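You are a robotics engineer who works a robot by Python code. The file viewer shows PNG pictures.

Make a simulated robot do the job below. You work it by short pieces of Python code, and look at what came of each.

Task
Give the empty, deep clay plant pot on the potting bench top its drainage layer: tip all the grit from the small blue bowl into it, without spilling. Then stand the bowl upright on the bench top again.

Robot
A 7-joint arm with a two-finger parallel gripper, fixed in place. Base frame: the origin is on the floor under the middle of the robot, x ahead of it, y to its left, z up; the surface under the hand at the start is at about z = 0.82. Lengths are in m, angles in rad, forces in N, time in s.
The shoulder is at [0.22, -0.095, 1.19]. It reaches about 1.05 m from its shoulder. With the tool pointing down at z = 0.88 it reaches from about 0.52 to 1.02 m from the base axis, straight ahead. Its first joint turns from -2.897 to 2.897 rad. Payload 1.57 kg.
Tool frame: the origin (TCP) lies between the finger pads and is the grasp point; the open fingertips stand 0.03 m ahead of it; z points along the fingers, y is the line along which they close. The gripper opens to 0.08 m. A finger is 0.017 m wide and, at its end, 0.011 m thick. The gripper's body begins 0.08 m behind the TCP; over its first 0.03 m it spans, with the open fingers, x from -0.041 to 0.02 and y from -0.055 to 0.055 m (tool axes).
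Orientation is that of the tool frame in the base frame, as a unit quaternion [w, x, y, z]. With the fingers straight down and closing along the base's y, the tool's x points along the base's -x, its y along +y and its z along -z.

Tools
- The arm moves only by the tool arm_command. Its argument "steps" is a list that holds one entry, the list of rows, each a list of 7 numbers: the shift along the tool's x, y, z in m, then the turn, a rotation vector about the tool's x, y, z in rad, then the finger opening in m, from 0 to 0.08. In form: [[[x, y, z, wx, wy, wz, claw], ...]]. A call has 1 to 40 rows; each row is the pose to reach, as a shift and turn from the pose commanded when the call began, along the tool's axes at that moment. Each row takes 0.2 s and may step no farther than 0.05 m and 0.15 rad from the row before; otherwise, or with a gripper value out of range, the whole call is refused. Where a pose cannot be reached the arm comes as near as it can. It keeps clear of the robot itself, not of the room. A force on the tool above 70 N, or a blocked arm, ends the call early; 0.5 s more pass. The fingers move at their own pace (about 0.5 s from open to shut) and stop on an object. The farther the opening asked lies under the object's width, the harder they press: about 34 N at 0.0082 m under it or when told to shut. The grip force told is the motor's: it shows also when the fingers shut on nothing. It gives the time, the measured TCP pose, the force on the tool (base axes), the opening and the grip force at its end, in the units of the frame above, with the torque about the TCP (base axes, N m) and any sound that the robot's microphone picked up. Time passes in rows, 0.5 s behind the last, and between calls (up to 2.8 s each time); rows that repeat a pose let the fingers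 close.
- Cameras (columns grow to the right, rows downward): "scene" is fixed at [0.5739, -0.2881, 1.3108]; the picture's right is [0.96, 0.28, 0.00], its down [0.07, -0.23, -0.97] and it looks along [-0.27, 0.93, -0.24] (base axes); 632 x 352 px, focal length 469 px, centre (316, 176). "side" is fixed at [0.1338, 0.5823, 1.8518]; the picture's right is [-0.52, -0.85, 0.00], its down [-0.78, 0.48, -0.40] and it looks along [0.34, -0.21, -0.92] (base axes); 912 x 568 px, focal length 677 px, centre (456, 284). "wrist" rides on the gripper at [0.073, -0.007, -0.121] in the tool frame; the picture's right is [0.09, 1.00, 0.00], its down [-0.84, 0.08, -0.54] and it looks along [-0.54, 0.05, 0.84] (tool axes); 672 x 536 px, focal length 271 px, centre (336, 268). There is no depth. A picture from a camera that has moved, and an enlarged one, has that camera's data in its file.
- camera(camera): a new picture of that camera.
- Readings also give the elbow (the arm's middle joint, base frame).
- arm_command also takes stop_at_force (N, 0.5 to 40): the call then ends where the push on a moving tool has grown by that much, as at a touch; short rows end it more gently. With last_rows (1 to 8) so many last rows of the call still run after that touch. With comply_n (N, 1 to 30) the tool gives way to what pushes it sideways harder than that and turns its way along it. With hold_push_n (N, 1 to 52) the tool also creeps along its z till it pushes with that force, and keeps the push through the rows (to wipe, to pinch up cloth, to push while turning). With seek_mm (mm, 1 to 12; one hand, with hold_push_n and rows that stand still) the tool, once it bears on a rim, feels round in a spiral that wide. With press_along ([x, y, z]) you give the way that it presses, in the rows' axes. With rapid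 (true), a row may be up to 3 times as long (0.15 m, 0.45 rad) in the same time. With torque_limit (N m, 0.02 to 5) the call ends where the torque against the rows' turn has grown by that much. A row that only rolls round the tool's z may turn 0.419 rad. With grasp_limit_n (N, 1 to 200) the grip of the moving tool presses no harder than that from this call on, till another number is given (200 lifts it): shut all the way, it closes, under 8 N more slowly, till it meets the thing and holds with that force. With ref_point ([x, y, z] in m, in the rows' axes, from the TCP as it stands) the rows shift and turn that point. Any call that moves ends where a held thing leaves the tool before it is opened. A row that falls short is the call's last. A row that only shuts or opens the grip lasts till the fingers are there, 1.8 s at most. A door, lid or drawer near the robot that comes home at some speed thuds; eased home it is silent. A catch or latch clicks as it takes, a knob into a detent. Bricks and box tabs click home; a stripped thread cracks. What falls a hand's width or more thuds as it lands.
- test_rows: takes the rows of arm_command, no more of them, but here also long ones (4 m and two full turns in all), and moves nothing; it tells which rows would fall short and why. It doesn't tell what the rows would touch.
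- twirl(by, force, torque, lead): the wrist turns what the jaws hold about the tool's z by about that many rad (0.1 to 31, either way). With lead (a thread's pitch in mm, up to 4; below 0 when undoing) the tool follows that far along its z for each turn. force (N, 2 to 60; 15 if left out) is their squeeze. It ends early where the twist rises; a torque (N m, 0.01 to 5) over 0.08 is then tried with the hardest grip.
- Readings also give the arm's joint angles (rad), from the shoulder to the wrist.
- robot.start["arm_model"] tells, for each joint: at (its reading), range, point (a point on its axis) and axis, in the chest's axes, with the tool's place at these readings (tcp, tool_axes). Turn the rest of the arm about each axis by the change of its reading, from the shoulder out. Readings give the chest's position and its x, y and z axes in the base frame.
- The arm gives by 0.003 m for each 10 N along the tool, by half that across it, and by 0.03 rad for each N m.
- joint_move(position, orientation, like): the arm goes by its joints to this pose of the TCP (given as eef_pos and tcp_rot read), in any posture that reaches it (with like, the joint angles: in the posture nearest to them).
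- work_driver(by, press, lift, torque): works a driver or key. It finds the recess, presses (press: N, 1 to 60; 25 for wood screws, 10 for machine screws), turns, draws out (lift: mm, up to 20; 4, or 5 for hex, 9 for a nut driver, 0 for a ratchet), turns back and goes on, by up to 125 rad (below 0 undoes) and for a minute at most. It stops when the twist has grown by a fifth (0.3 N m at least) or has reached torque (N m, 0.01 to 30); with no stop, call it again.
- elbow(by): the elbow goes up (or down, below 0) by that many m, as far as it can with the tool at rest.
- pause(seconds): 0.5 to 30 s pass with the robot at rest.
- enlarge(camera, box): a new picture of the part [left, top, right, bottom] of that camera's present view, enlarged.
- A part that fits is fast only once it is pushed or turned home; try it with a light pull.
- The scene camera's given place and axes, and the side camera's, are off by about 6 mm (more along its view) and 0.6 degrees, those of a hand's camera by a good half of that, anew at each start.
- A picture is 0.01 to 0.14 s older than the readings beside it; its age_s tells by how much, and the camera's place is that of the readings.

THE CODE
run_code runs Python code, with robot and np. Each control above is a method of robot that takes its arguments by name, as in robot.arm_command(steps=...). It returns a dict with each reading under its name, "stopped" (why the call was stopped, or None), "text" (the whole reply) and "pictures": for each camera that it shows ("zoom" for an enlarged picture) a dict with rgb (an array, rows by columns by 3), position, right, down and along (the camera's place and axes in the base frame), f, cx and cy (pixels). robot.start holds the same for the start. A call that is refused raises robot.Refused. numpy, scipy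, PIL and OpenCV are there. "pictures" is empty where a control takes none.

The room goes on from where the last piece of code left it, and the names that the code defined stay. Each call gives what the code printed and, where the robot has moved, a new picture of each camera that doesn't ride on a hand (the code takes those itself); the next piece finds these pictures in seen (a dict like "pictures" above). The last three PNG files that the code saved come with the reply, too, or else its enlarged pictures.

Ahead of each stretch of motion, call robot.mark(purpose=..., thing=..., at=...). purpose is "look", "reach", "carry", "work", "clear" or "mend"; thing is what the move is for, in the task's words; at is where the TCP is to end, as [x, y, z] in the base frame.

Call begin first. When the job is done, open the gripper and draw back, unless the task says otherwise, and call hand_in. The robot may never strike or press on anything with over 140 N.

Request:
begin()

```text
The code runs in /workdir/runs/start0.
time: 0.0
eef_pos: [0.3698, 0.2403, 1.3196]
tcp_rot: [0.0, 0.0, 1.0, -0.001]
contact_force: [-0.1, -0.1, 0.3]
ft_torque: [0.01, 0.04, 0.01]
width: 0.0801
finger_force: 0.1
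joint angles: [-1.058, -0.122, 0.084, 2.011, -0.421, 1.487, 0.709]
elbow: [0.212, -0.1059, 1.6271]
chest position: [0.2205, 0.0001, 1.1895]
chest axes: [[1.0, 0.0, -0.0007], [0.0, 1.0, 0.0001], [0.0007, -0.0001, 1.0]]
at 0 s; pictures: scene, side
```

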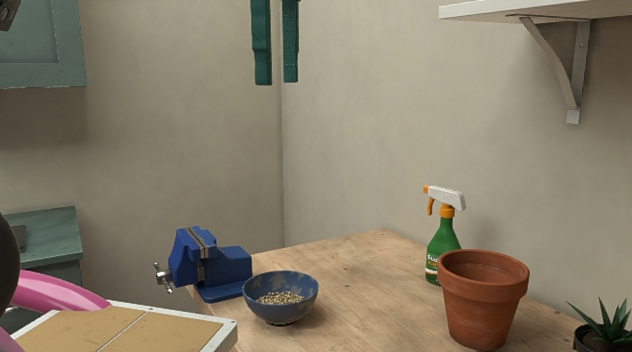

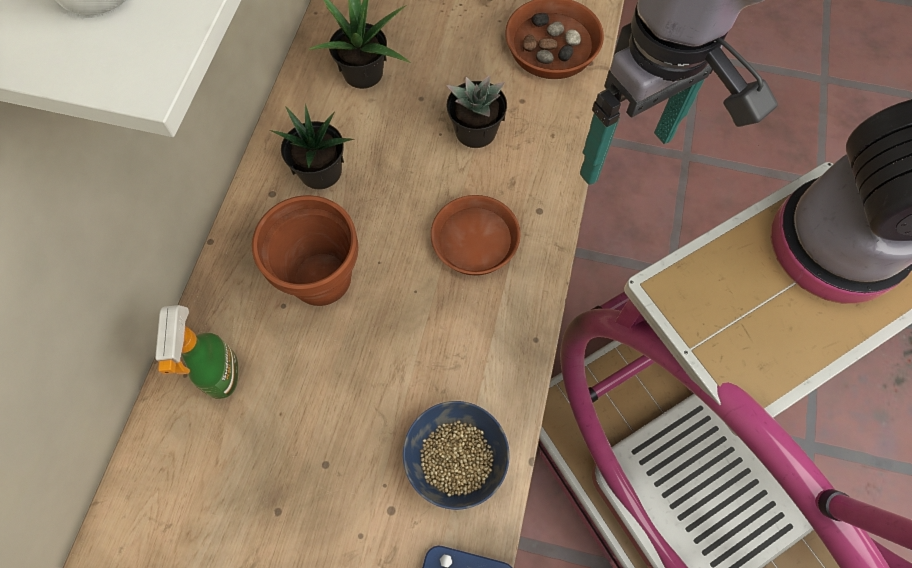

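```python
import numpy as np
from PIL import Image
print(robot.start.keys())
print(robot.start['arm_model'])
for k,v in robot.start['pictures'].items():
    print(k,{a:b for a,b in v.items() if a!='rgb'})
def save(p,n): Image.fromarray(np.asarray(p['rgb']).astype(np.uint8)).save(n)
zb=robot.enlarge(camera='side',box=[386,385,526,525])['pictures']['zoom']; save(zb,'zb.png')
zp=robot.enlarge(camera='side',box=[235,180,375,320])['pictures']['zoom']; save(zp,'zp.png')
w0=robot.camera(camera='wrist')['pictures']['wrist']; save(w0,'w0.png')
for v in (zb,zp,w0): print({a:b for a,b in v.items() if a!='rgb'}, v['rgb'].shape)
```

```text
dict_keys(['stopped', 'text', 'time', 'eef_pos', 'tcp_rot', 'contact_force', 'ft_torque', 'width', 'finger_force', 'joint angles', 'elbow', 'chest position', 'chest axes', 'pictures', 'arm_model'])
{'at': [-1.05819, -0.1213, 0.08465, 2.01044, -0.41993, 1.4865, 0.70791], 'range': [[-2.86234, 2.86234], [-1.46608, 2.05949], [-2.56563, 2.56563], [0.03491, 2.56563], [-2.86234, 2.86234], [-2.86234, 2.86234], [-3.00197, 3.00197]], 'point': [[-0.0007, -0.0949, -0.1494], [-0.0008, -0.0948, 0.0006], [-0.0086, -0.1086, 0.1301], [-0.0102, -0.104, 0.4369], [0.0438, 0.0141, 0.4368], [0.148, 0.2401, 0.3547], [0.1481, 0.2401, 0.2847]], 'axis': [[0.0007, -0.0001, -1.0], [-0.8714, 0.4905, -0.0007], [-0.06, -0.1053, 0.9926], [-0.9095, 0.4156, -0.0109], [0.3978, 0.8623, -0.3133], [-0.5628, 0.6578, -0.5006], [0.0006, -0.0002, -1.0]], 'slides': [False, False, False, False, False, False, False], 'tcp': [0.1481, 0.2401, 0.1297], 'tool_axes': [[-1.0, 0.0, -0.0006], [0.0, 1.0, -0.0002], [0.0006, -0.0002, -1.0]]}
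scene {'position': array([ 0.5739, -0.2881,  1.3108]), 'right': array([0.9604, 0.2788, 0.    ]), 'down': array([ 0.0668, -0.23  , -0.9709]), 'along': array([-0.2707,  0.9324, -0.2395]), 'f': 469.2, 'cx': 316.0, 'cy': 176.0, 'age_s': 0.104}
wrist {'position': array([0.2958, 0.2313, 1.4384]), 'right': array([-9.070e-02,  9.958e-01,  4.000e-04]), 'down': array([0.8374, 0.0761, 0.5413]), 'along': array([ 0.539 ,  0.0494, -0.8409]), 'f': 270.9, 'cx': 336.0, 'cy': 268.0, 'age_s': 0.043}
side {'position': array([0.1338, 0.5823, 1.8518]), 'right': array([-0.521 , -0.8535,  0.    ]), 'down': array([-0.783 ,  0.478 , -0.3981]), 'along': array([ 0.3398, -0.2074, -0.9173]), 'f': 676.7, 'cx': 456.0, 'cy': 284.0, 'age_s': 0.102}
{'position': array([0.1338, 0.5823, 1.8518]), 'right': array([-0.521 , -0.8535,  0.    ]), 'down': array([-0.783 ,  0.478 , -0.3981]), 'along': array([ 0.3398, -0.2074, -0.9173]), 'f': 2745.6, 'cx': 456.0, 'cy': -409.8, 'age_s': 0.102} (568, 912, 3)
{'position': array([0.1338, 0.5823, 1.8518]), 'right': array([-0.521 , -0.8535,  0.    ]), 'down': array([-0.783 ,  0.478 , -0.3981]), 'along': array([ 0.3398, -0.2074, -0.9173]), 'f': 2745.6, 'cx': 1068.6, 'cy': 421.9, 'age_s': 0.102} (568, 912, 3)
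{'position': array([0.2958, 0.2313, 1.4384]), 'right': array([-9.070e-02,  9.958e-01,  4.000e-04]), 'down': array([0.8374, 0.0761, 0.5413]), 'along': array([ 0.539 ,  0.0494, -0.8409]), 'f': 270.9, 'cx': 336.0, 'cy': 268.0, 'age_s': 0.043} (536, 672, 3)
at 0 s; pictures: zb.png, zp.png, w0.png
```

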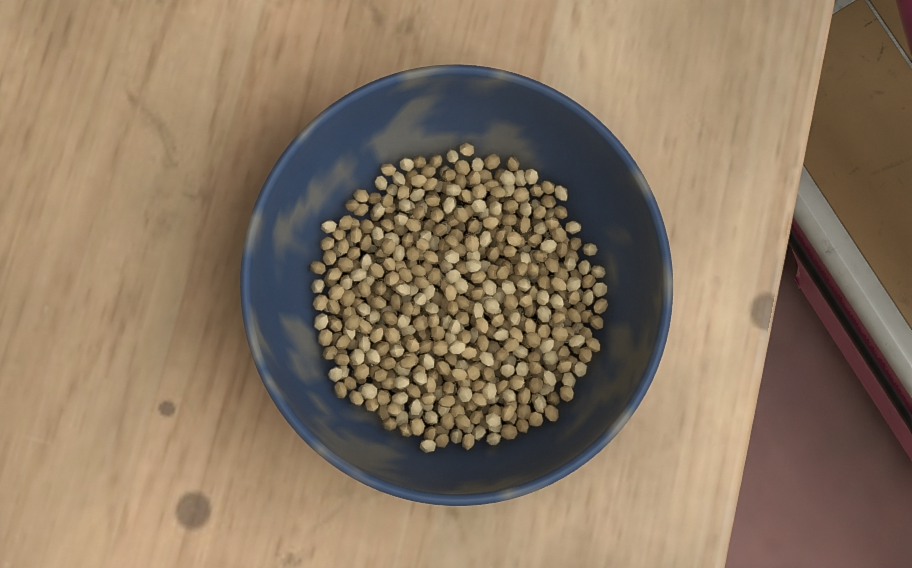

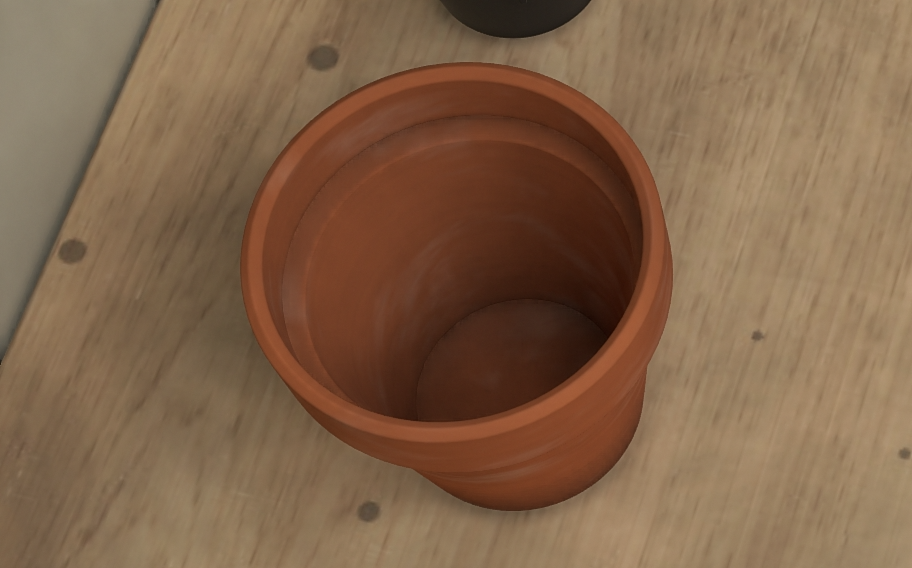

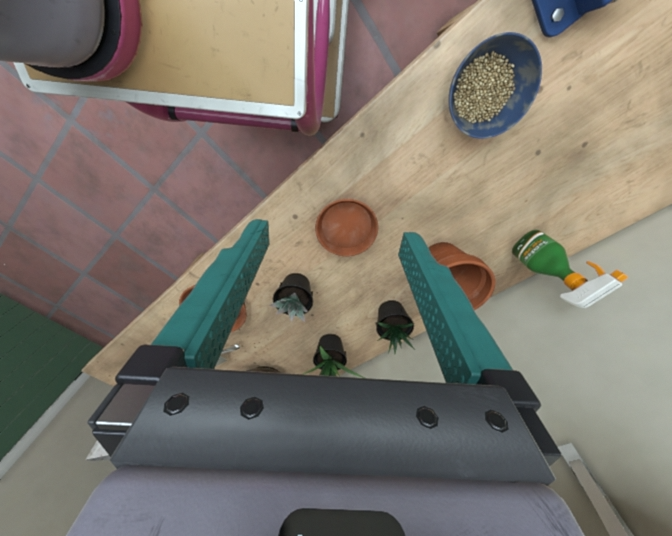

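```python
sb=robot.enlarge(camera='scene',box=[215,258,345,338])['pictures']['zoom']; save(sb,'sb.png')
sp=robot.enlarge(camera='scene',box=[400,236,570,352])['pictures']['zoom']; save(sp,'sp.png')
wb=robot.enlarge(camera='wrist',box=[425,20,565,150])['pictures']['zoom']; save(wb,'wb.png')
for v in (sb,sp,wb): print({a:b for a,b in v.items() if a!='rgb'}, v['rgb'].shape)
```

```text
{'position': array([ 0.5739, -0.2881,  1.3108]), 'right': array([0.9604, 0.2788, 0.    ]), 'down': array([ 0.0668, -0.23  , -0.9709]), 'along': array([-0.2707,  0.9324, -0.2395]), 'f': 2064.4, 'cx': 474.4, 'cy': -360.8, 'age_s': 0.104} (352, 632, 3)
{'position': array([ 0.5739, -0.2881,  1.3108]), 'right': array([0.9604, 0.2788, 0.    ]), 'down': array([ 0.0668, -0.23  , -0.9709]), 'along': array([-0.2707,  0.9324, -0.2395]), 'f': 1423.7, 'cx': -196.8, 'cy': -182.1, 'age_s': 0.104} (352, 632, 3)
{'position': array([0.2958, 0.2313, 1.4384]), 'right': array([-9.070e-02,  9.958e-01,  4.000e-04]), 'down': array([0.8374, 0.0761, 0.5413]), 'along': array([ 0.539 ,  0.0494, -0.8409]), 'f': 1116.8, 'cx': -319.6, 'cy': 1022.5, 'age_s': 0.043} (536, 672, 3)
at 0 s; pictures: sb.png, sp.png, wb.png
```

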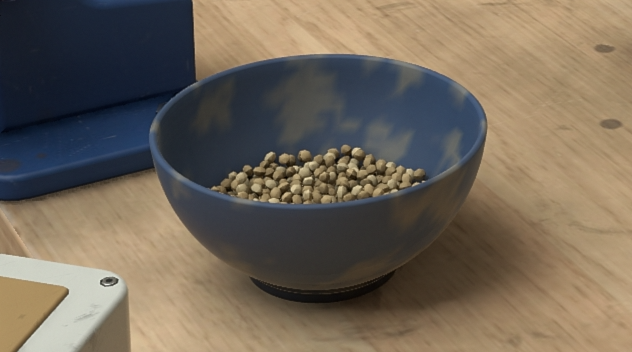

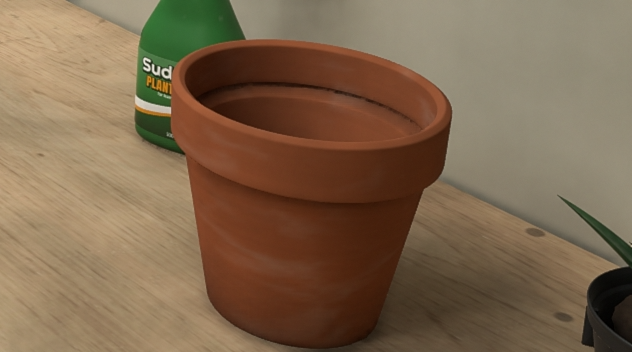

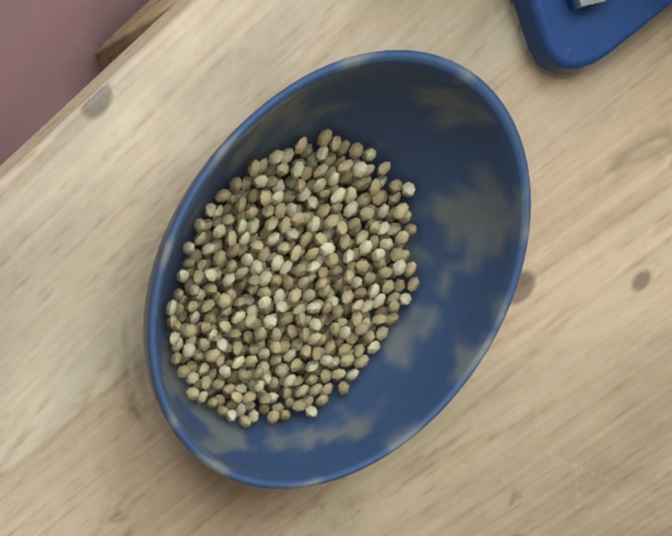

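```python
import cv2
from scipy.optimize import least_squares
from scipy.spatial.transform import Rotation as Rot
def ray(c,u,v):
    d=c['along']+c['right']*(u-c['cx'])/c['f']+c['down']*(v-c['cy'])/c['f']; return d/np.linalg.norm(d)
def onz(c,u,v,z):
    d=ray(c,u,v); return c['position']+d*(z-c['position'][2])/d[2]
def proj(c,P):
    d=np.asarray(P)-c['position']; zz=d@c['along']
    return np.stack([c['cx']+c['f']*(d@c['right'])/zz,c['cy']+c['f']*(d@c['down'])/zz],-1)
def tri(*obs):
    A=np.zeros((3,3));b=np.zeros(3)
    for c,u,v in obs:
        d=ray(c,u,v);M=np.eye(3)-np.outer(d,d);A+=M;b+=M@c['position']
    P=np.linalg.solve(A,b)
    return P,[np.linalg.norm(np.cross(P-c['position'],ray(c,u,v))) for c,u,v in obs]
def blue_outline(c,seed):
    im=c['rgb'].astype(int)
    m=((im[...,0]-im[...,2])<12).astype(np.uint8)
    m=cv2.morphologyEx(m,cv2.MORPH_OPEN,np.ones((3,3)))
    cs,_=cv2.findContours(m,cv2.RETR_EXTERNAL,cv2.CHAIN_APPROX_NONE)
    for k in cs:
        if cv2.pointPolygonTest(k,seed,False)>0: return cv2.convexHull(k)[:,0,:].astype(float)+0.5
ob1=blue_outline(zb,(456,285)); ob2=blue_outline(wb,(336,268))
ob3=np.array([(150,136),(165,103),(200,80),(260,60),(325,54),(400,61),(450,79),(478,100),(487,122)],float)
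def fitc(views,x0,fixz=None):
    def res(x):
        r=[]
        for c,pts in views:
            P=np.array([onz(c,u,v,x[2] if fixz is None else fixz) for u,v in pts])
            r+=list((np.linalg.norm(P[:,:2]-x[:2],axis=1)-x[3])/np.sqrt(len(pts)))
        return r
    s=least_squares(res,x0); return s.x.round(4),np.linalg.norm(s.fun)
np.set_printoptions(precision=4,suppress=True)
print(fitc([(zb,ob1),(wb,ob2),(sb,ob3)],[.25,.5,.89,.07]))
print(fitc([(zb,ob1),(wb,ob2)],[.25,.5,.89,.07]))
print(fitc([(zb,ob1),(sb,ob3)],[.25,.5,.89,.07]))
print(fitc([(wb,ob2),(sb,ob3)],[.25,.5,.89,.07]))
for z in (.88,.89,.9):
  for v in [(zb,ob1),(wb,ob2),(sb,ob3)]: print(z,fitc([v],[.25,.5,z,.07],z))
op1=np.array([(241,270),(250,211),(290,143),(350,94),(410,68),(465,62),(530,70),(600,110),(645,170),(666,240),(648,310),(600,372),(520,422),(430,441),(350,425),(280,370),(250,320)],float)
op2=np.array([(172,78),(185,56),(215,44),(270,39),(340,46),(400,64),(440,89),(452,112),(435,137),(390,149),(330,148),(260,136),(200,111)],float)
print('pot',fitc([(zp,op1),(sp,op2)],[.6,.5,.95,.07]))
for z in (.94,.95,.96):
  for v in [(zp,op1),(sp,op2)]: print(z,fitc([v],[.6,.5,z,.07],z))
S=robot.start['pictures']
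print('knot',tri((zb,193,510),(wb,641,280),(sb,610,124)))
print('knot',tri((zb,193,510),(wb,641,280),(sb,604,48)))
print('knot',tri((zb,167,408),(wb,641,280),(sb,610,124)))
print('knot',tri((zb,193,510),(wb,523,286)))
print('knot',tri((zb,762,312),(wb,96,101)))
```

```text
(array([0.2699, 0.5008, 0.8791, 0.0756]), np.float64(0.004574708931282393))
(array([0.2678, 0.4986, 0.8898, 0.0747]), np.float64(0.0018040264234079836))
(array([0.2721, 0.499 , 0.8798, 0.0754]), np.float64(0.0014383783911537152))
(array([0.2679, 0.5065, 0.8749, 0.077 ]), np.float64(0.002828175066039423))
0.88 (array([0.2708, 0.4984, 0.8313, 0.0753]), np.float64(0.00018306350685961758))
0.88 (array([0.2658, 0.5027, 0.88  , 0.0764]), np.float64(0.0003730380692905296))
0.88 (array([0.2732, 0.4996, 0.8963, 0.075 ]), np.float64(0.00039533409068888696))
0.89 (array([0.2694, 0.4993, 0.889 , 0.0745]), np.float64(0.00018117975009021496))
0.89 (array([0.2664, 0.4979, 0.9229, 0.075 ]), np.float64(0.00036635758612529553))
0.89 (array([0.2801, 0.4814, 0.8981, 0.0732]), np.float64(0.00038615734718672754))
0.9 (array([0.268 , 0.5002, 0.8876, 0.0737]), np.float64(0.00017929599280788272))
0.9 (array([0.2669, 0.493 , 0.9   , 0.0737]), np.float64(0.0003596771049655981))
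0.9 (array([ 0.2871,  0.4631, -0.1606,  0.0715]), np.float64(0.00037698060417000906))
pot (array([0.6431, 0.5356, 0.9566, 0.0769]), np.float64(0.0010635162084420941))
0.94 (array([0.6524, 0.5347, 0.8253, 0.0785]), np.float64(0.0007862641326330565))
0.94 (array([0.6465, 0.5743, 0.9423, 0.0804]), np.float64(0.0007265869491344419))
0.95 (array([ 0.6467,  0.5352, -0.2835,  0.0776]), np.float64(0.0007776410327743079))
0.95 (array([0.6446, 0.5511, 0.95  , 0.0782]), np.float64(0.0007069918318835922))
0.96 (array([0.641 , 0.5357, 0.96  , 0.0767]), np.float64(0.000769017716134449))
0.96 (array([0.6426, 0.5278, 0.96  , 0.0761]), np.float64(0.0006873967145352094))
knot (array([0.2929, 0.6426, 0.8276]), [np.float64(0.04370223102228855), np.float64(0.048868385645482654), np.float64(0.08052615913725188)])
knot (array([0.2912, 0.6348, 0.8625]), [np.float64(0.04216164519969668), np.float64(0.04140440769664652), np.float64(0.07958416629317835)])
knot (array([0.3056, 0.6305, 0.8405]), [np.float64(0.02770702945342607), np.float64(0.06040880051462868), np.float64(0.07162055152660235)])
knot (array([0.2561, 0.6153, 0.8269]), [np.float64(0.0020919220001006772), np.float64(0.0020919220001006213)])
knot (array([0.2086, 0.4032, 0.8218]), [np.float64(0.0019100834304289424), np.float64(0.0019100834304289628)])
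at 0 s; pictures: none, as the robot has not moved
```

```python
sc,sd,wr=S['scene'],S['side'],S['wrist']
print('front edge',onz(sd,513,568,.82),onz(sd,623,0,.82))
print('back edge',onz(sd,65,568,.82),onz(sd,310,0,.82), onz(sc,384,228,.82),onz(sc,570,315,.82),onz(wr,672,205,.82),onz(wr,500,293,.82))
print('shelf corner top',tri((sd,166,122),(sc,439,6)))
print('shelf corner bot',tri((sd,172,137),(sc,439,18)))
print('spray nozzle',tri((sd,165,368),(sc,425,189),(wr,622,275)))
print('spray back',tri((sd,172,308),(sc,464,196),(wr,568,300)))
print('spray base',onz(sd,215,373,.82))
print('plant near',tri((sd,310,140),(sc,608,335),(wr,396,335)), tri((sd,306,104),(sc,600,297)))
print('vise',onz(sd,430,548,.83),onz(sd,510,565,.83),onz(wr,548,36,.83),onz(sc,207,299,.83))
print('saucer',onz(sd,476,235,.84))
# bowl profile: silhouette points in sb -> envelope
C=np.array([0.2732,0.4996]); 
def circ(c,z,r,n=200):
    a=np.linspace(0,2*np.pi,n); return np.stack([c[0]+r*np.cos(a),c[1]+r*np.sin(a),np.full(n,z)],1)
im=sb['rgb'].astype(int); m=((im[...,0]-im[...,2])<22).astype(np.uint8)
m=cv2.morphologyEx(m,cv2.MORPH_CLOSE,np.ones((5,5)))
m[:, :320]=0
cs,_=cv2.findContours(m,cv2.RETR_EXTERNAL,cv2.CHAIN_APPROX_NONE); k=max(cs,key=cv2.contourArea); h=cv2.convexHull(k)
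out=sb['rgb'].copy(); cv2.polylines(out,[h],True,(255,0,0),1)
for z in np.arange(.88,.805,-.005):
    for r in np.arange(.08,.01,-.0002):
        p=proj(sb,circ(C,z,r,80)); p=p[p[:,0]>325]
        if all(cv2.pointPolygonTest(h,(float(a),float(b)),True)>=-0.5 for a,b in p): break
    print(round(z,3),round(r,4))
    cv2.polylines(out,[proj(sb,circ(C,z,r)).round().astype(np.int32)],True,(0,255,0),1)
Image.fromarray(out).resize((1264,704)).save('o.png')
foot=np.array([(251,281),(270,294),(300,301),(325,302),(355,297),(380,286),(394,272)],float)
for z in (.81,.815,.82): print(z,fitc([(sb,foot)],[.27,.5,z,.03],z))
pf=np.array([(208,297),(230,323),(270,341),(315,348),(350,343),(375,328)],float)
pf2=np.array([(425,478),(470,502),(515,510),(570,498),(615,465),(640,415)],float)
print('potfoot',fitc([(sp,pf),(zp,pf2)],[.64,.53,.82,.05]))
ip=np.array([(262,270),(290,175),(350,115),(465,80),(560,98),(620,160),(642,240),(620,315),(540,392),(430,421),(340,397),(280,335)],float)
print('pot inner',fitc([(zp,ip)],[.64,.53,.9566,.07],.9566))
```

```text
front edge [0.1027 0.5074 0.82  ] [ 0.8763 -0.2685  0.82  ]
back edge [0.4309 1.0451 0.82  ] [1.2077 0.2744 0.82  ] [0.3984 1.0514 0.82  ] [0.8244 0.6571 0.82  ] [0.4441 1.042  0.82  ] [0.7348 0.7469 0.82  ]
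shelf corner top (array([0.5399, 0.6062, 1.4043]), [np.float64(0.0018789296620375924), np.float64(0.0018789296620378086)])
shelf corner bot (array([0.541 , 0.6087, 1.3845]), [np.float64(0.001921062870234959), np.float64(0.0019210628702349094)])
spray nozzle (array([0.5263, 0.7698, 1.0303]), [np.float64(0.004061388970806158), np.float64(0.003992636239837977), np.float64(0.004311199220013269)])
spray back (array([0.6056, 0.7305, 1.0216]), [np.float64(0.0016098660863426973), np.float64(0.006945478268206821), np.float64(0.008259119407226501)])
spray base [0.5832 0.7519 0.82  ]
plant near (array([0.8274, 0.4422, 0.9135]), [np.float64(0.003036793451990432), np.float64(0.008241504440312828), np.float64(0.005496635457516936)]) (array([0.8149, 0.4286, 0.987 ]), [np.float64(0.020277594060468033), np.float64(0.02027759406046807)])
vise [0.1856 0.5936 0.83  ] [0.1084 0.5096 0.83  ] [0.1796 0.5875 0.83  ] [0.1103 0.4976 0.83  ]
saucer [0.5678 0.278  0.84  ]
0.88 0.0742
0.875 0.0734
0.87 0.0722
0.865 0.0708
0.86 0.069
0.855 0.067
0.85 0.0638
0.845 0.0606
0.84 0.0574
0.835 0.0534
0.83 0.0494
0.825 0.0454
0.82 0.0414
0.815 0.0374
0.81 0.0334
0.81 (array([0.2707, 0.5061, 0.7945, 0.0352]), np.float64(0.0001574684301591389))
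0.815 (array([0.2737, 0.4981, 0.815 , 0.0348]), np.float64(0.0001558962522726888))
0.82 (array([ 0.2767,  0.4902, -0.1623,  0.0345]), np.float64(0.0001543240842941007))
potfoot (array([0.6432, 0.5355, 0.819 , 0.0501]), np.float64(0.0007281640340917178))
pot inner (array([ 0.643 ,  0.5355, -0.3124,  0.0695]), np.float64(0.0005611906153942942))
at 0 s; pictures: o.png
```

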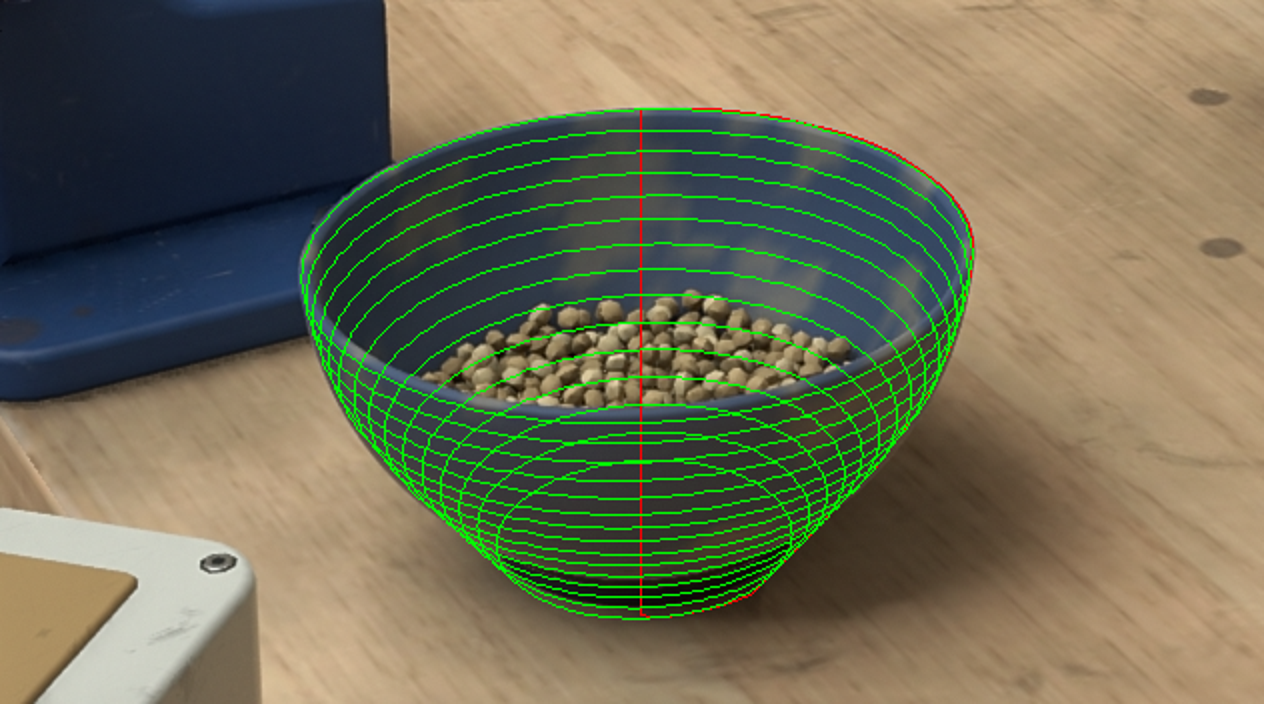

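```python
BC=np.array([0.2690,0.4992,0.886]); BR=0.075
PC=np.array([0.6431,0.5356,0.957])
U=np.array([1,-1,0])/2**.5; N=np.array([1,1,0])/2**.5; Z=np.array([0,0,1.])
def az(a): a=np.radians(a); return np.array([np.cos(a),np.sin(a),0])
def grasp_pose(BC,gaz,lean=17,depth=0.025):
    o=az(gaz); l=np.radians(lean)
    z=-Z*np.cos(l)-o*np.sin(l); y=o*np.cos(l)-Z*np.sin(l); x=np.cross(y,z)
    rim=BC+o*(BR-0.0012)
    return rim+z*(depth-0.03),np.stack([x,y,z],1)
prof=np.array([(0,.075),(.005,.074),(.01,.0727),(.015,.0712),(.02,.0695),(.025,.0672),(.03,.064),(.035,.061),(.04,.0574),(.045,.0534),(.05,.049),(.055,.043),(.06,.036),(.066,.035),(.066,.02)])
bowlpts=np.concatenate([circ((0,0),-d,r,90) for d,r in prof])
def potdist(P):
    r=np.linalg.norm(P[:,:2]-PC[:2],axis=1); dz=np.maximum(P[:,2]-PC[2],0)
    dr=np.maximum(np.maximum(0.0695-r,r-0.078),0); return np.hypot(dr,dz).min()
def bowl_pose(paz,th,s,h):
    p=az(paz); Rb=Rot.from_rotvec(np.cross(Z,p)*np.radians(th)).as_matrix()
    lip=PC+p*s+Z*h
    return lip-Rb@(p*BR),Rb
for s in (-0.015,-0.025):
  o=[]
  for th in (0,10,20,30,40,50,60,70,80,90,100,110,125):
    for h in np.arange(-.02,.1,.001):
        c,Rb=bowl_pose(-35,th,s,h)
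        if potdist(c+bowlpts@Rb.T)>0.015: break
    o.append((th,round(h,3)))
  print(s,[(a,float(b)) for a,b in o])
H=lambda th: np.interp(th,[0,20,30,40,50,60,70,80,90,125],[.085,.06,.048,.037,.027,.019,.013,.009,.006,.005])
for paz,gaz in ((-30,180),(-40,180),(-35,185),(-45,180)):
    g,Rg=grasp_pose(BC,gaz); print(paz,gaz)
    for th in (10,20,30,45,60,90,110,125):
        c,Rb=bowl_pose(paz,th,-0.02,H(th)); t=c+Rb@(g-BC); R=Rb@Rg; w=t-R[:,2]*.225; cam=t+R@np.array([.073,-.007,-.121])
        ds=np.linalg.norm([max(-.047-w@U,0),max(.811-w@N,0),1.385-w[2]])
        print('  ',th,'tcp',np.array([t@U,t@N,t[2]]).round(3),'wrist',np.array([w@U,w@N,w[2]]).round(3),'shelf',round(ds,3),'cam',np.array([cam@U,cam@N,cam[2]]).round(3))
print('vise top',[onz(sc,u,v,z) for u,v,z in ((178,230,.93),(213,246,.93),(250,257,.875))])
v=robot.enlarge(camera='scene',box=[130,205,340,335])['pictures']['zoom']; save(v,'v.png')
```

```text
-0.015 [(0, 0.081), (10, 0.073), (20, 0.064), (30, 0.052), (40, 0.037), (50, 0.028), (60, 0.019), (70, 0.01), (80, 0.001), (90, -0.009), (100, -0.016), (110, -0.015), (125, -0.012)]
-0.025 [(0, 0.081), (10, 0.074), (20, 0.062), (30, 0.047), (40, 0.037), (50, 0.028), (60, 0.02), (70, 0.013), (80, 0.006), (90, -0.002), (100, -0.011), (110, -0.013), (125, -0.012)]
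-30 180
   10 tcp [-0.066  0.756  1.059] wrist [-0.076  0.72   1.28 ] shelf 0.142 cam [-0.015  0.69   1.172]
   20 tcp [-0.059  0.758  1.069] wrist [-0.031  0.732  1.291] shelf 0.123 cam [0.01  0.697 1.176]
   30 tcp [-0.049  0.761  1.079] wrist [0.016 0.744 1.294] shelf 0.113 cam [0.038 0.704 1.175]
   45 tcp [-0.026  0.767  1.092] wrist [0.091 0.764 1.284] shelf 0.111 cam [0.082 0.716 1.167]
   60 tcp [0.003 0.775 1.1  ] wrist [0.164 0.784 1.257] shelf 0.131 cam [0.127 0.728 1.149]
   90 tcp [0.071 0.793 1.103] wrist [0.287 0.817 1.16 ] shelf 0.225 cam [0.205 0.749 1.092]
   110 tcp [0.117 0.806 1.093] wrist [0.34  0.831 1.072] shelf 0.313 cam [0.24  0.758 1.041]
   125 tcp [0.148 0.814 1.074] wrist [0.358 0.836 0.997] shelf 0.388 cam [0.255 0.762 0.997]
-40 180
   10 tcp [-0.069  0.772  1.057] wrist [-0.078  0.729  1.278] shelf 0.138 cam [-0.018  0.702  1.169]
   20 tcp [-0.062  0.773  1.067] wrist [-0.032  0.733  1.286] shelf 0.126 cam [0.008 0.704 1.169]
   30 tcp [-0.052  0.774  1.075] wrist [0.016 0.737 1.287] shelf 0.123 cam [0.035 0.707 1.165]
   45 tcp [-0.03   0.776  1.086] wrist [0.09  0.744 1.274] shelf 0.13 cam [0.077 0.71  1.152]
   60 tcp [-0.002  0.778  1.093] wrist [0.163 0.75  1.244] shelf 0.153 cam [0.119 0.714 1.131]
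   90 tcp [0.065 0.784 1.096] wrist [0.283 0.761 1.146] shelf 0.244 cam [0.189 0.72  1.071]
   110 tcp [0.11  0.788 1.085] wrist [0.332 0.765 1.059] shelf 0.329 cam [0.218 0.723 1.022]
   125 tcp [0.14  0.791 1.068] wrist [0.348 0.766 0.986] shelf 0.402 cam [0.228 0.724 0.98 ]
-35 185
   10 tcp [-0.063  0.76   1.057] wrist [-0.068  0.716  1.278] shelf 0.145 cam [-0.006  0.694  1.169]
   20 tcp [-0.056  0.761  1.067] wrist [-0.023  0.724  1.286] shelf 0.132 cam [0.019 0.699 1.169]
   30 tcp [-0.046  0.763  1.075] wrist [0.024 0.732 1.287] shelf 0.126 cam [0.046 0.704 1.165]
   45 tcp [-0.024  0.767  1.086] wrist [0.098 0.745 1.274] shelf 0.129 cam [0.088 0.711 1.152]
   60 tcp [0.003 0.772 1.093] wrist [0.17  0.758 1.244] shelf 0.15 cam [0.129 0.718 1.131]
   90 tcp [0.069 0.783 1.096] wrist [0.289 0.779 1.146] shelf 0.241 cam [0.198 0.73  1.071]
   110 tcp [0.114 0.791 1.085] wrist [0.337 0.787 1.059] shelf 0.327 cam [0.227 0.736 1.022]
   125 tcp [0.144 0.796 1.068] wrist [0.353 0.79  0.986] shelf 0.4 cam [0.237 0.737 0.98 ]
-45 180
   10 tcp [-0.069  0.78   1.056] wrist [-0.078  0.734  1.276] shelf 0.137 cam [-0.018  0.708  1.167]
   20 tcp [-0.063  0.78   1.065] wrist [-0.033  0.734  1.283] shelf 0.128 cam [0.007 0.708 1.165]
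   30 tcp [-0.053  0.78   1.073] wrist [0.015 0.734 1.283] shelf 0.128 cam [0.033 0.708 1.16 ]
   45 tcp [-0.031  0.78   1.083] wrist [0.088 0.734 1.268] shelf 0.14 cam [0.074 0.708 1.144]
   60 tcp [-0.004  0.78   1.089] wrist [0.159 0.734 1.237] shelf 0.167 cam [0.114 0.708 1.121]
   90 tcp [0.061 0.78  1.091] wrist [0.276 0.734 1.138] shelf 0.259 cam [0.179 0.708 1.06 ]
   110 tcp [0.104 0.78  1.081] wrist [0.322 0.734 1.051] shelf 0.342 cam [0.204 0.708 1.012]
   125 tcp [0.133 0.78  1.064] wrist [0.336 0.734 0.979] shelf 0.413 cam [0.212 0.708 0.971]
vise top [array([-0.0175,  0.6052,  0.93  ]), array([0.1067, 0.5411, 0.93  ]), array([0.1519, 0.6255, 0.875 ])]
at 0 s; pictures: v.png
```

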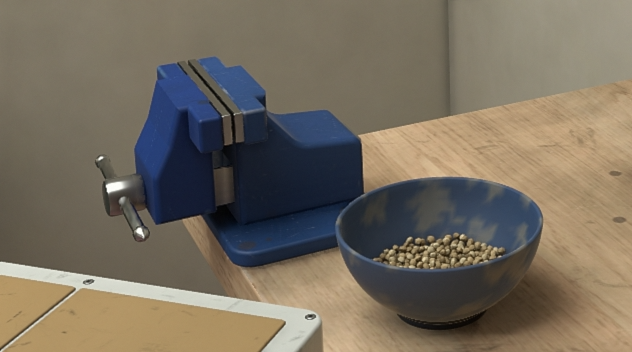

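```python
print('cart corner',tri((sd,628,283),(sc,236,322),(wr,305,118)))
zc=tri((sd,628,283),(sc,236,322),(wr,305,118))[0][2]
print(onz(sd,718,403,zc), 'pink', onz(sd,570,360,.9),onz(sd,620,480,.9),onz(wr,325,60,.9))
print('succ',tri((sd,477,100),(wr,293,303)))
from scipy.spatial.transform import Slerp
def q2R(q): return Rot.from_quat([q[1],q[2],q[3],q[0]]).as_matrix()
cmd=[np.array(robot.start['eef_pos']),q2R(robot.start['tcp_rot'])]
def rows_of(poses):
    p0,R0=cmd
    return [[*map(float,R0.T@(p-p0)),*map(float,Rot.from_matrix(R0.T@R).as_rotvec()),float(w)] for p,R,w in poses]
def steps(poses):
    L=[(cmd[0],cmd[1],0)]+list(poses)
    return max(np.linalg.norm(a[0]-b[0]) for a,b in zip(L,L[1:])),max(Rot.from_matrix(a[1].T@b[1]).magnitude() for a,b in zip(L,L[1:]))
def go(poses,**kw):
    r=robot.arm_command(steps=[rows_of(poses)],**kw)
    if r['stopped']: cmd[:]=[np.array(r['eef_pos']),q2R(r['tcp_rot'])]
    else: cmd[:]=[poses[-1][0].copy(),poses[-1][1].copy()]
    print(r['text']); print('cmd',cmd[0],'rot err',Rot.from_matrix(q2R(r['tcp_rot'])@cmd[1].T).as_rotvec())
    return r
def ease(t): return t*t*(3-2*t)
def slerp(R0,R1,t): return R0@Rot.from_rotvec(Rot.from_matrix(R0.T@R1).as_rotvec()*t).as_matrix()
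def bez(P,t):
    P=[np.asarray(p,float) for p in P]
    while len(P)>1: P=[a+(b-a)*t for a,b in zip(P,P[1:])]
    return P[0]
AM=robot.start['arm_model']; CH=np.array(robot.start['chest position'])
def fk(q):
    R=np.eye(3);t=np.zeros(3);pts=[];axs=[]
    for i in range(7):
        p=np.array(AM['point'][i]);a=np.array(AM['axis'][i]);a/=np.linalg.norm(a)
        pts.append(R@p+t+CH);axs.append(R@a)
        Ri=Rot.from_rotvec(a*(q[i]-AM['at'][i])).as_matrix()
        t=t+R@(p-Ri@p);R=R@Ri
    return R@np.array(AM['tcp'])+t+CH,R@np.array(AM['tool_axes']).T,np.array(pts),np.array(axs)
def ik(q,p,R):
    q=np.array(q,float)
    for _ in range(30):
        pp,RR,pts,axs=fk(q); e=np.r_[p-pp,Rot.from_matrix(R@RR.T).as_rotvec()]
        if np.linalg.norm(e)<1e-4: break
        J=np.r_[np.cross(axs,pp-pts).T,axs.T]; q+=J.T@np.linalg.solve(J@J.T+1e-4*np.eye(6),e)
    return q,np.linalg.norm(e)
GAZ=198
g,Rg=grasp_pose(BC,GAZ); pre=g-Rg[:,2]*0.06
n=16
path=[(bez([cmd[0],pre-Rg[:,2]*0.05+np.array([.03,0,.22]),pre],ease(t)),slerp(cmd[1],Rg,ease(t)*.5+.5*t),0.08-0.044*t) for t in np.arange(1,n+1)/n]
print(g,pre,steps(path)); print(robot.test_rows(steps=[rows_of(path)])['text'])
q=robot.start['joint angles']
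for p,R,w in path:
    q,e=ik(q,p,R); print(p.round(3),'cam',(p+R@np.array([.073,-.007,-.121])).round(3),q.round(2))
q,e=ik(q,g,Rg)
g2,Rg2=grasp_pose(BC,180)
c,Rb=bowl_pose(-40,10,-0.02,H(10))
for t in np.linspace(0,1,10): q,e=ik(q,g+(c+Rb@(g2-BC)-g)*t,slerp(Rg,Rb@Rg2,t))
for th in range(10,126,5):
    c,Rb=bowl_pose(-40,th,-0.02,H(th)); q,e=ik(q,c+Rb@(g2-BC),Rb@Rg2); pts=fk(q)[2]
    if th%10==0: print(th,q.round(2),round(e,4),[np.array([a@U,a@N,a[2]]).round(2) for a in pts[3:6]])
```

```text
cart corner (array([0.3298, 0.1877, 0.9943]), [np.float64(0.00294838966511157), np.float64(0.0020049205842769826), np.float64(0.002174250679267625)])
[0.1341 0.1882 0.9943] pink [0.2961 0.288  0.9   ] [0.1216 0.3281 0.9   ] [0.2528 0.2101 0.9   ]
succ (array([0.7538, 0.1617, 0.9103]), [np.float64(0.004038303108804963), np.float64(0.0040383031088048)])
[0.1974 0.4759 0.8908] [0.1807 0.4705 0.9482] (np.float64(0.044847445716201285), 0.1480248623431901)
every row is in reach
[0.366 0.245 1.317] cam [0.292 0.234 1.438] [-1.07 -0.11  0.09  2.   -0.43  1.48  0.66]
[0.355 0.259 1.31 ] cam [0.281 0.243 1.43 ] [-1.1  -0.08  0.12  2.   -0.44  1.47  0.64]
[0.339 0.28  1.299] cam [0.265 0.257 1.418] [-1.13 -0.04  0.15  1.98 -0.45  1.43  0.63]
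[0.32  0.305 1.283] cam [0.247 0.276 1.401] [-1.17  0.01  0.2   1.97 -0.47  1.39  0.62]
[0.298 0.333 1.263] cam [0.227 0.296 1.379] [-1.21  0.08  0.24  1.95 -0.5   1.35  0.61]
[0.276 0.361 1.238] cam [0.209 0.316 1.353] [-1.26  0.16  0.28  1.92 -0.54  1.3   0.6 ]
[0.255 0.387 1.208] cam [0.192 0.335 1.323] [-1.3   0.25  0.31  1.9  -0.59  1.25  0.59]
[0.236 0.411 1.175] cam [0.179 0.351 1.29 ] [-1.34  0.34  0.33  1.87 -0.64  1.19  0.57]
[0.22  0.43  1.139] cam [0.169 0.365 1.254] [-1.38  0.42  0.34  1.86 -0.7   1.13  0.55]
[0.207 0.446 1.101] cam [0.164 0.375 1.216] [-1.42  0.5   0.34  1.85 -0.76  1.07  0.52]
[0.197 0.457 1.064] cam [0.161 0.382 1.179] [-1.45  0.58  0.34  1.84 -0.83  1.    0.5 ]
[0.19  0.464 1.028] cam [0.162 0.387 1.143] [-1.48  0.64  0.33  1.84 -0.89  0.94  0.48]
[0.185 0.468 0.996] cam [0.164 0.39  1.112] [-1.5   0.7   0.32  1.85 -0.95  0.88  0.46]
[0.182 0.47  0.971] cam [0.168 0.391 1.088] [-1.52  0.74  0.3   1.85 -1.    0.83  0.44]
[0.181 0.47  0.954] cam [0.172 0.392 1.071] [-1.53  0.77  0.29  1.86 -1.05  0.8   0.42]
[0.181 0.471 0.948] cam [0.176 0.392 1.066] [-1.54  0.78  0.29  1.87 -1.08  0.78  0.39]
10 [-1.    0.9   0.41  1.25 -0.84  1.1  -0.31] 0.0 [array([0.13, 0.44, 1.43]), array([0.06, 0.55, 1.41]), array([-0.08,  0.73,  1.28])]
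20 [-0.87  0.88  0.52  1.31 -0.72  0.99 -0.35] 0.0 [array([0.17, 0.44, 1.44]), array([0.11, 0.55, 1.41]), array([-0.03,  0.73,  1.29])]
30 [-0.72  0.89  0.65  1.37 -0.6   0.89 -0.41] 0.0 [array([0.22, 0.45, 1.44]), array([0.16, 0.56, 1.41]), array([0.02, 0.74, 1.29])]
40 [-0.57  0.92  0.79  1.41 -0.49  0.82 -0.51] 0.0 [array([0.27, 0.45, 1.43]), array([0.21, 0.56, 1.4 ]), array([0.07, 0.74, 1.28])]
50 [-0.42  0.99  0.92  1.44 -0.4   0.78 -0.61] 0.0 [array([0.33, 0.45, 1.41]), array([0.27, 0.57, 1.38]), array([0.11, 0.75, 1.27])]
60 [-0.3   1.09  1.05  1.46 -0.33  0.77 -0.72] 0.0 [array([0.38, 0.45, 1.37]), array([0.32, 0.57, 1.35]), array([0.16, 0.75, 1.24])]
70 [-0.19  1.21  1.16  1.46 -0.27  0.79 -0.84] 0.0 [array([0.42, 0.45, 1.33]), array([0.37, 0.57, 1.3 ]), array([0.21, 0.75, 1.22])]
80 [-0.11  1.34  1.26  1.44 -0.24  0.84 -0.94] 0.0 [array([0.46, 0.45, 1.28]), array([0.41, 0.56, 1.25]), array([0.25, 0.76, 1.18])]
90 [-0.05  1.47  1.33  1.42 -0.21  0.91 -1.05] 0.0 [array([0.48, 0.44, 1.22]), array([0.44, 0.56, 1.2 ]), array([0.28, 0.76, 1.15])]
100 [-0.02  1.6   1.4   1.38 -0.18  1.01 -1.14] 0.0 [array([0.5 , 0.43, 1.17]), array([0.46, 0.55, 1.15]), array([0.31, 0.76, 1.1 ])]
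110 [ 0.    1.72  1.45  1.32 -0.16  1.11 -1.23] 0.0 [array([0.5 , 0.42, 1.12]), array([0.47, 0.54, 1.1 ]), array([0.33, 0.76, 1.06])]
120 [ 0.    1.83  1.5   1.26 -0.14  1.23 -1.31] 0.0 [array([0.49, 0.41, 1.08]), array([0.47, 0.54, 1.05]), array([0.34, 0.77, 1.01])]
at 0 s; pictures: scene, side
```

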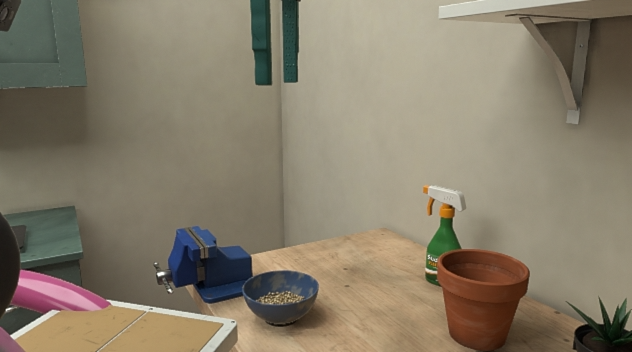

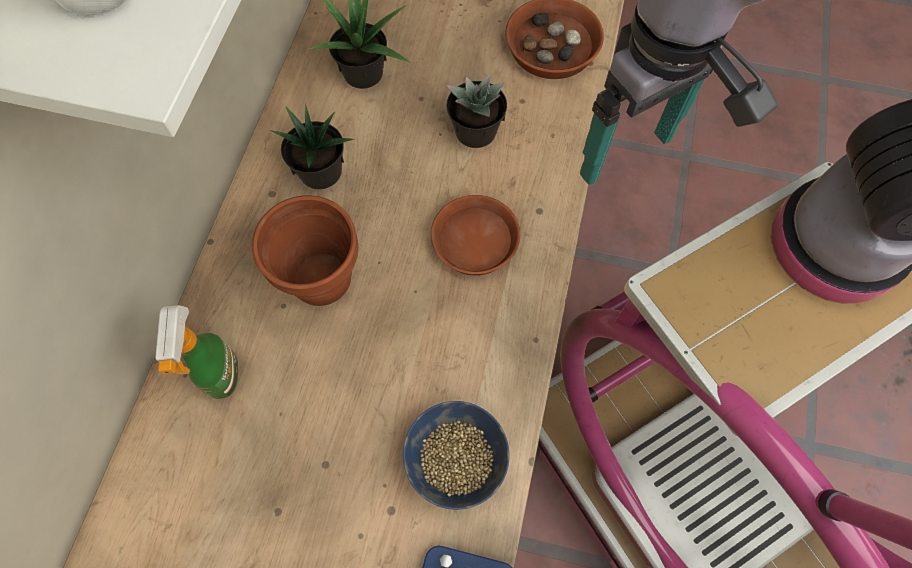

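```python
robot.mark(purpose='reach',thing='small blue bowl',at=g.tolist())
r=go(path)
w1=robot.camera(camera='wrist')['pictures']['wrist']
def overlay(c,curves,name,k=1):
    out=np.ascontiguousarray(c['rgb']).copy()
    if k!=1: out=cv2.resize(out,None,fx=k,fy=k,interpolation=cv2.INTER_CUBIC)
    for P in curves: cv2.polylines(out,[((proj(c,P)*k-.5)*8).round().astype(np.int32)],False,(255,0,0),1,cv2.LINE_AA,3)
    Image.fromarray(out).save(name)
overlay(w1,[circ(BC,BC[2],BR),np.array([pre,g+Rg[:,2]*.03])],'w1.png',2)
```

```text
time: 4.3
eef_pos: [0.1801, 0.469, 0.9462]
tcp_rot: [-0.118, 0.799, -0.583, 0.087]
contact_force: [-0.2, -0.3, -1.1]
ft_torque: [-0.01, 0.0, -0.02]
width: 0.0361
finger_force: 0.1
joint angles: [-1.541, 0.778, 0.286, 1.868, -1.07, 0.775, 0.4]
elbow: [0.2178, 0.2402, 1.4723]
joints allow a turn about the tool's z of: [3.316, -3.491]
chest position: [0.2199, 0.0, 1.1884]
chest axes: [[1.0, 0.0, -0.0006], [0.0, 1.0, -0.0008], [0.0006, 0.0008, 1.0]]
cmd [0.1807 0.4705 0.9482] rot err [-0.0021  0.0018 -0.0043]
at 4 s; pictures: scene, side, w1.png
```

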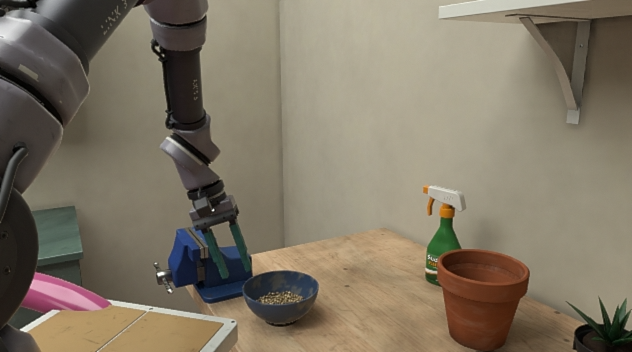

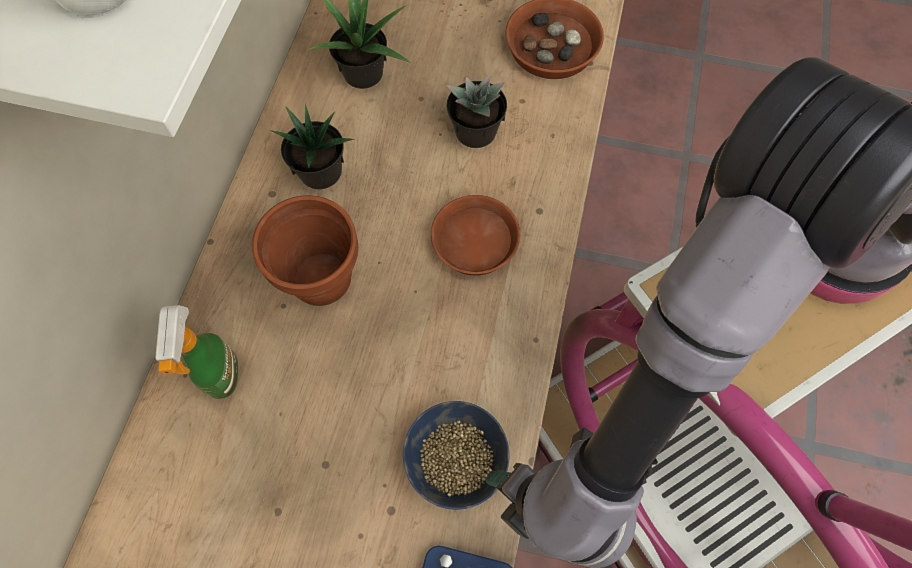

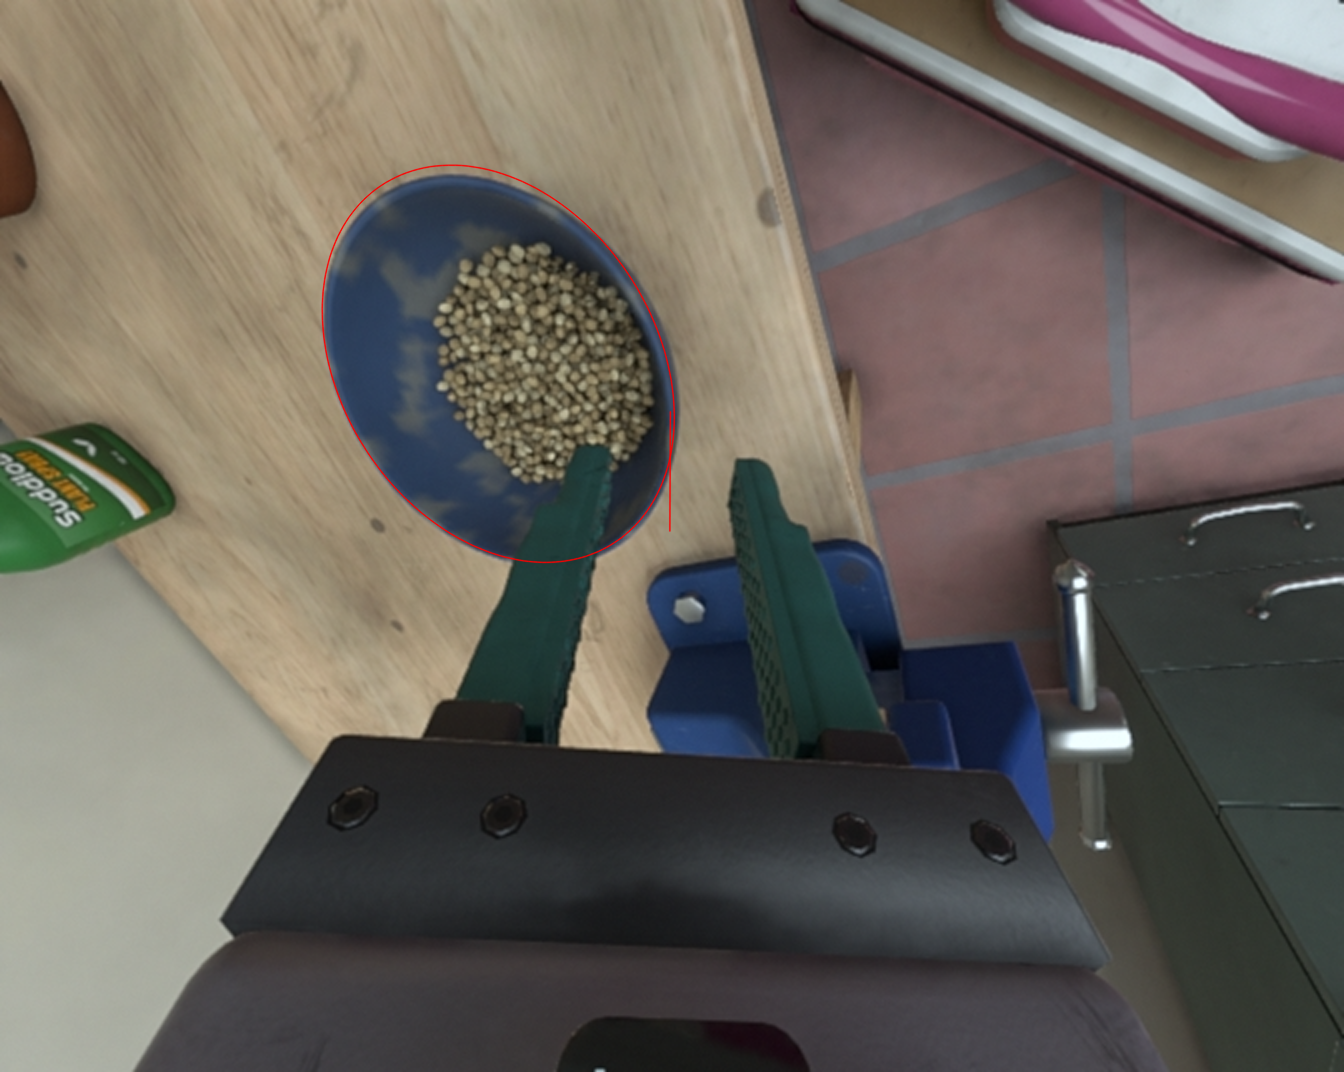

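```python
wz=robot.enlarge(camera='wrist',box=[130,70,410,294])['pictures']['zoom']
ob4=blue_outline(wz,(250,250))
im=wz['rgb'].astype(int)
m=((im[...,2]-im[...,0])>5)&((im[...,2]-im[...,1])>4)
m=m.astype(np.uint8); m[:,530:]=0; m[470:,440:]=0
m=cv2.morphologyEx(m,cv2.MORPH_OPEN,np.ones((3,3)))
pts=np.argwhere(m)[:,::-1].astype(np.int32); ob4=cv2.convexHull(pts)[:,0,:]+.5
f4=fitc([(wz,ob4)],[.27,.5,.886,.075],.886); print(f4)
for z in (.88,.883,.889): print(z,fitc([(wz,ob4)],[.27,.5,z,.075],z))
print(fitc([(wz,ob4),(wb,ob2)],[.27,.5,.886,.075]))
print(fitc([(wz,ob4),(wb,ob2),(zb,ob1),(sb,ob3)],[.27,.5,.886,.075]))
p=np.array(r['eef_pos']);R=q2R(r['tcp_rot'])
tips=[p+np.array([[-.0085,s*.018,.03],[.0085,s*.018,.03],[.0085,s*.029,.03],[.0085,s*.018,.03],[.0085,s*.018,-.04]])@R.T for s in (1,-1)]
overlay(wz,[circ(f4[0],.886,f4[0][3])]+tips,'wz.png',2)
print('knot',tri((w1,384.5,103.5),(wb,96,101)),tri((w1,188.5,262.5),(wb,523,286)),tri((w1,198.5,313),(wb,641,280)))
```

```text
(array([0.2674, 0.5008, 0.886 , 0.0753]), np.float64(0.0006432034816053031))
0.88 (array([0.2705, 0.5046, 4.0306, 0.0779]), np.float64(0.0006648844979086281))
0.883 (array([0.269 , 0.5027, 0.8835, 0.0766]), np.float64(0.0006540439895931927))
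0.889 (array([0.2659, 0.499 , 0.889 , 0.074 ]), np.float64(0.0006323629734365316))
(array([0.2664, 0.4996, 0.8874, 0.075 ]), np.float64(0.0010156869987969861))
(array([0.2702, 0.5015, 0.8795, 0.0759]), np.float64(0.005711937833084469))
knot (array([0.2076, 0.4029, 0.823 ]), [np.float64(0.0010040705232811661), np.float64(0.001004070523281258)]) (array([0.2654, 0.5328, 0.9465]), [np.float64(0.006497858844060485), np.float64(0.00649785884406038)]) (array([0.2584, 0.5841, 0.9384]), [np.float64(0.003656352024059636), np.float64(0.00365635202405975)])
at 4 s; pictures: wz.png
```

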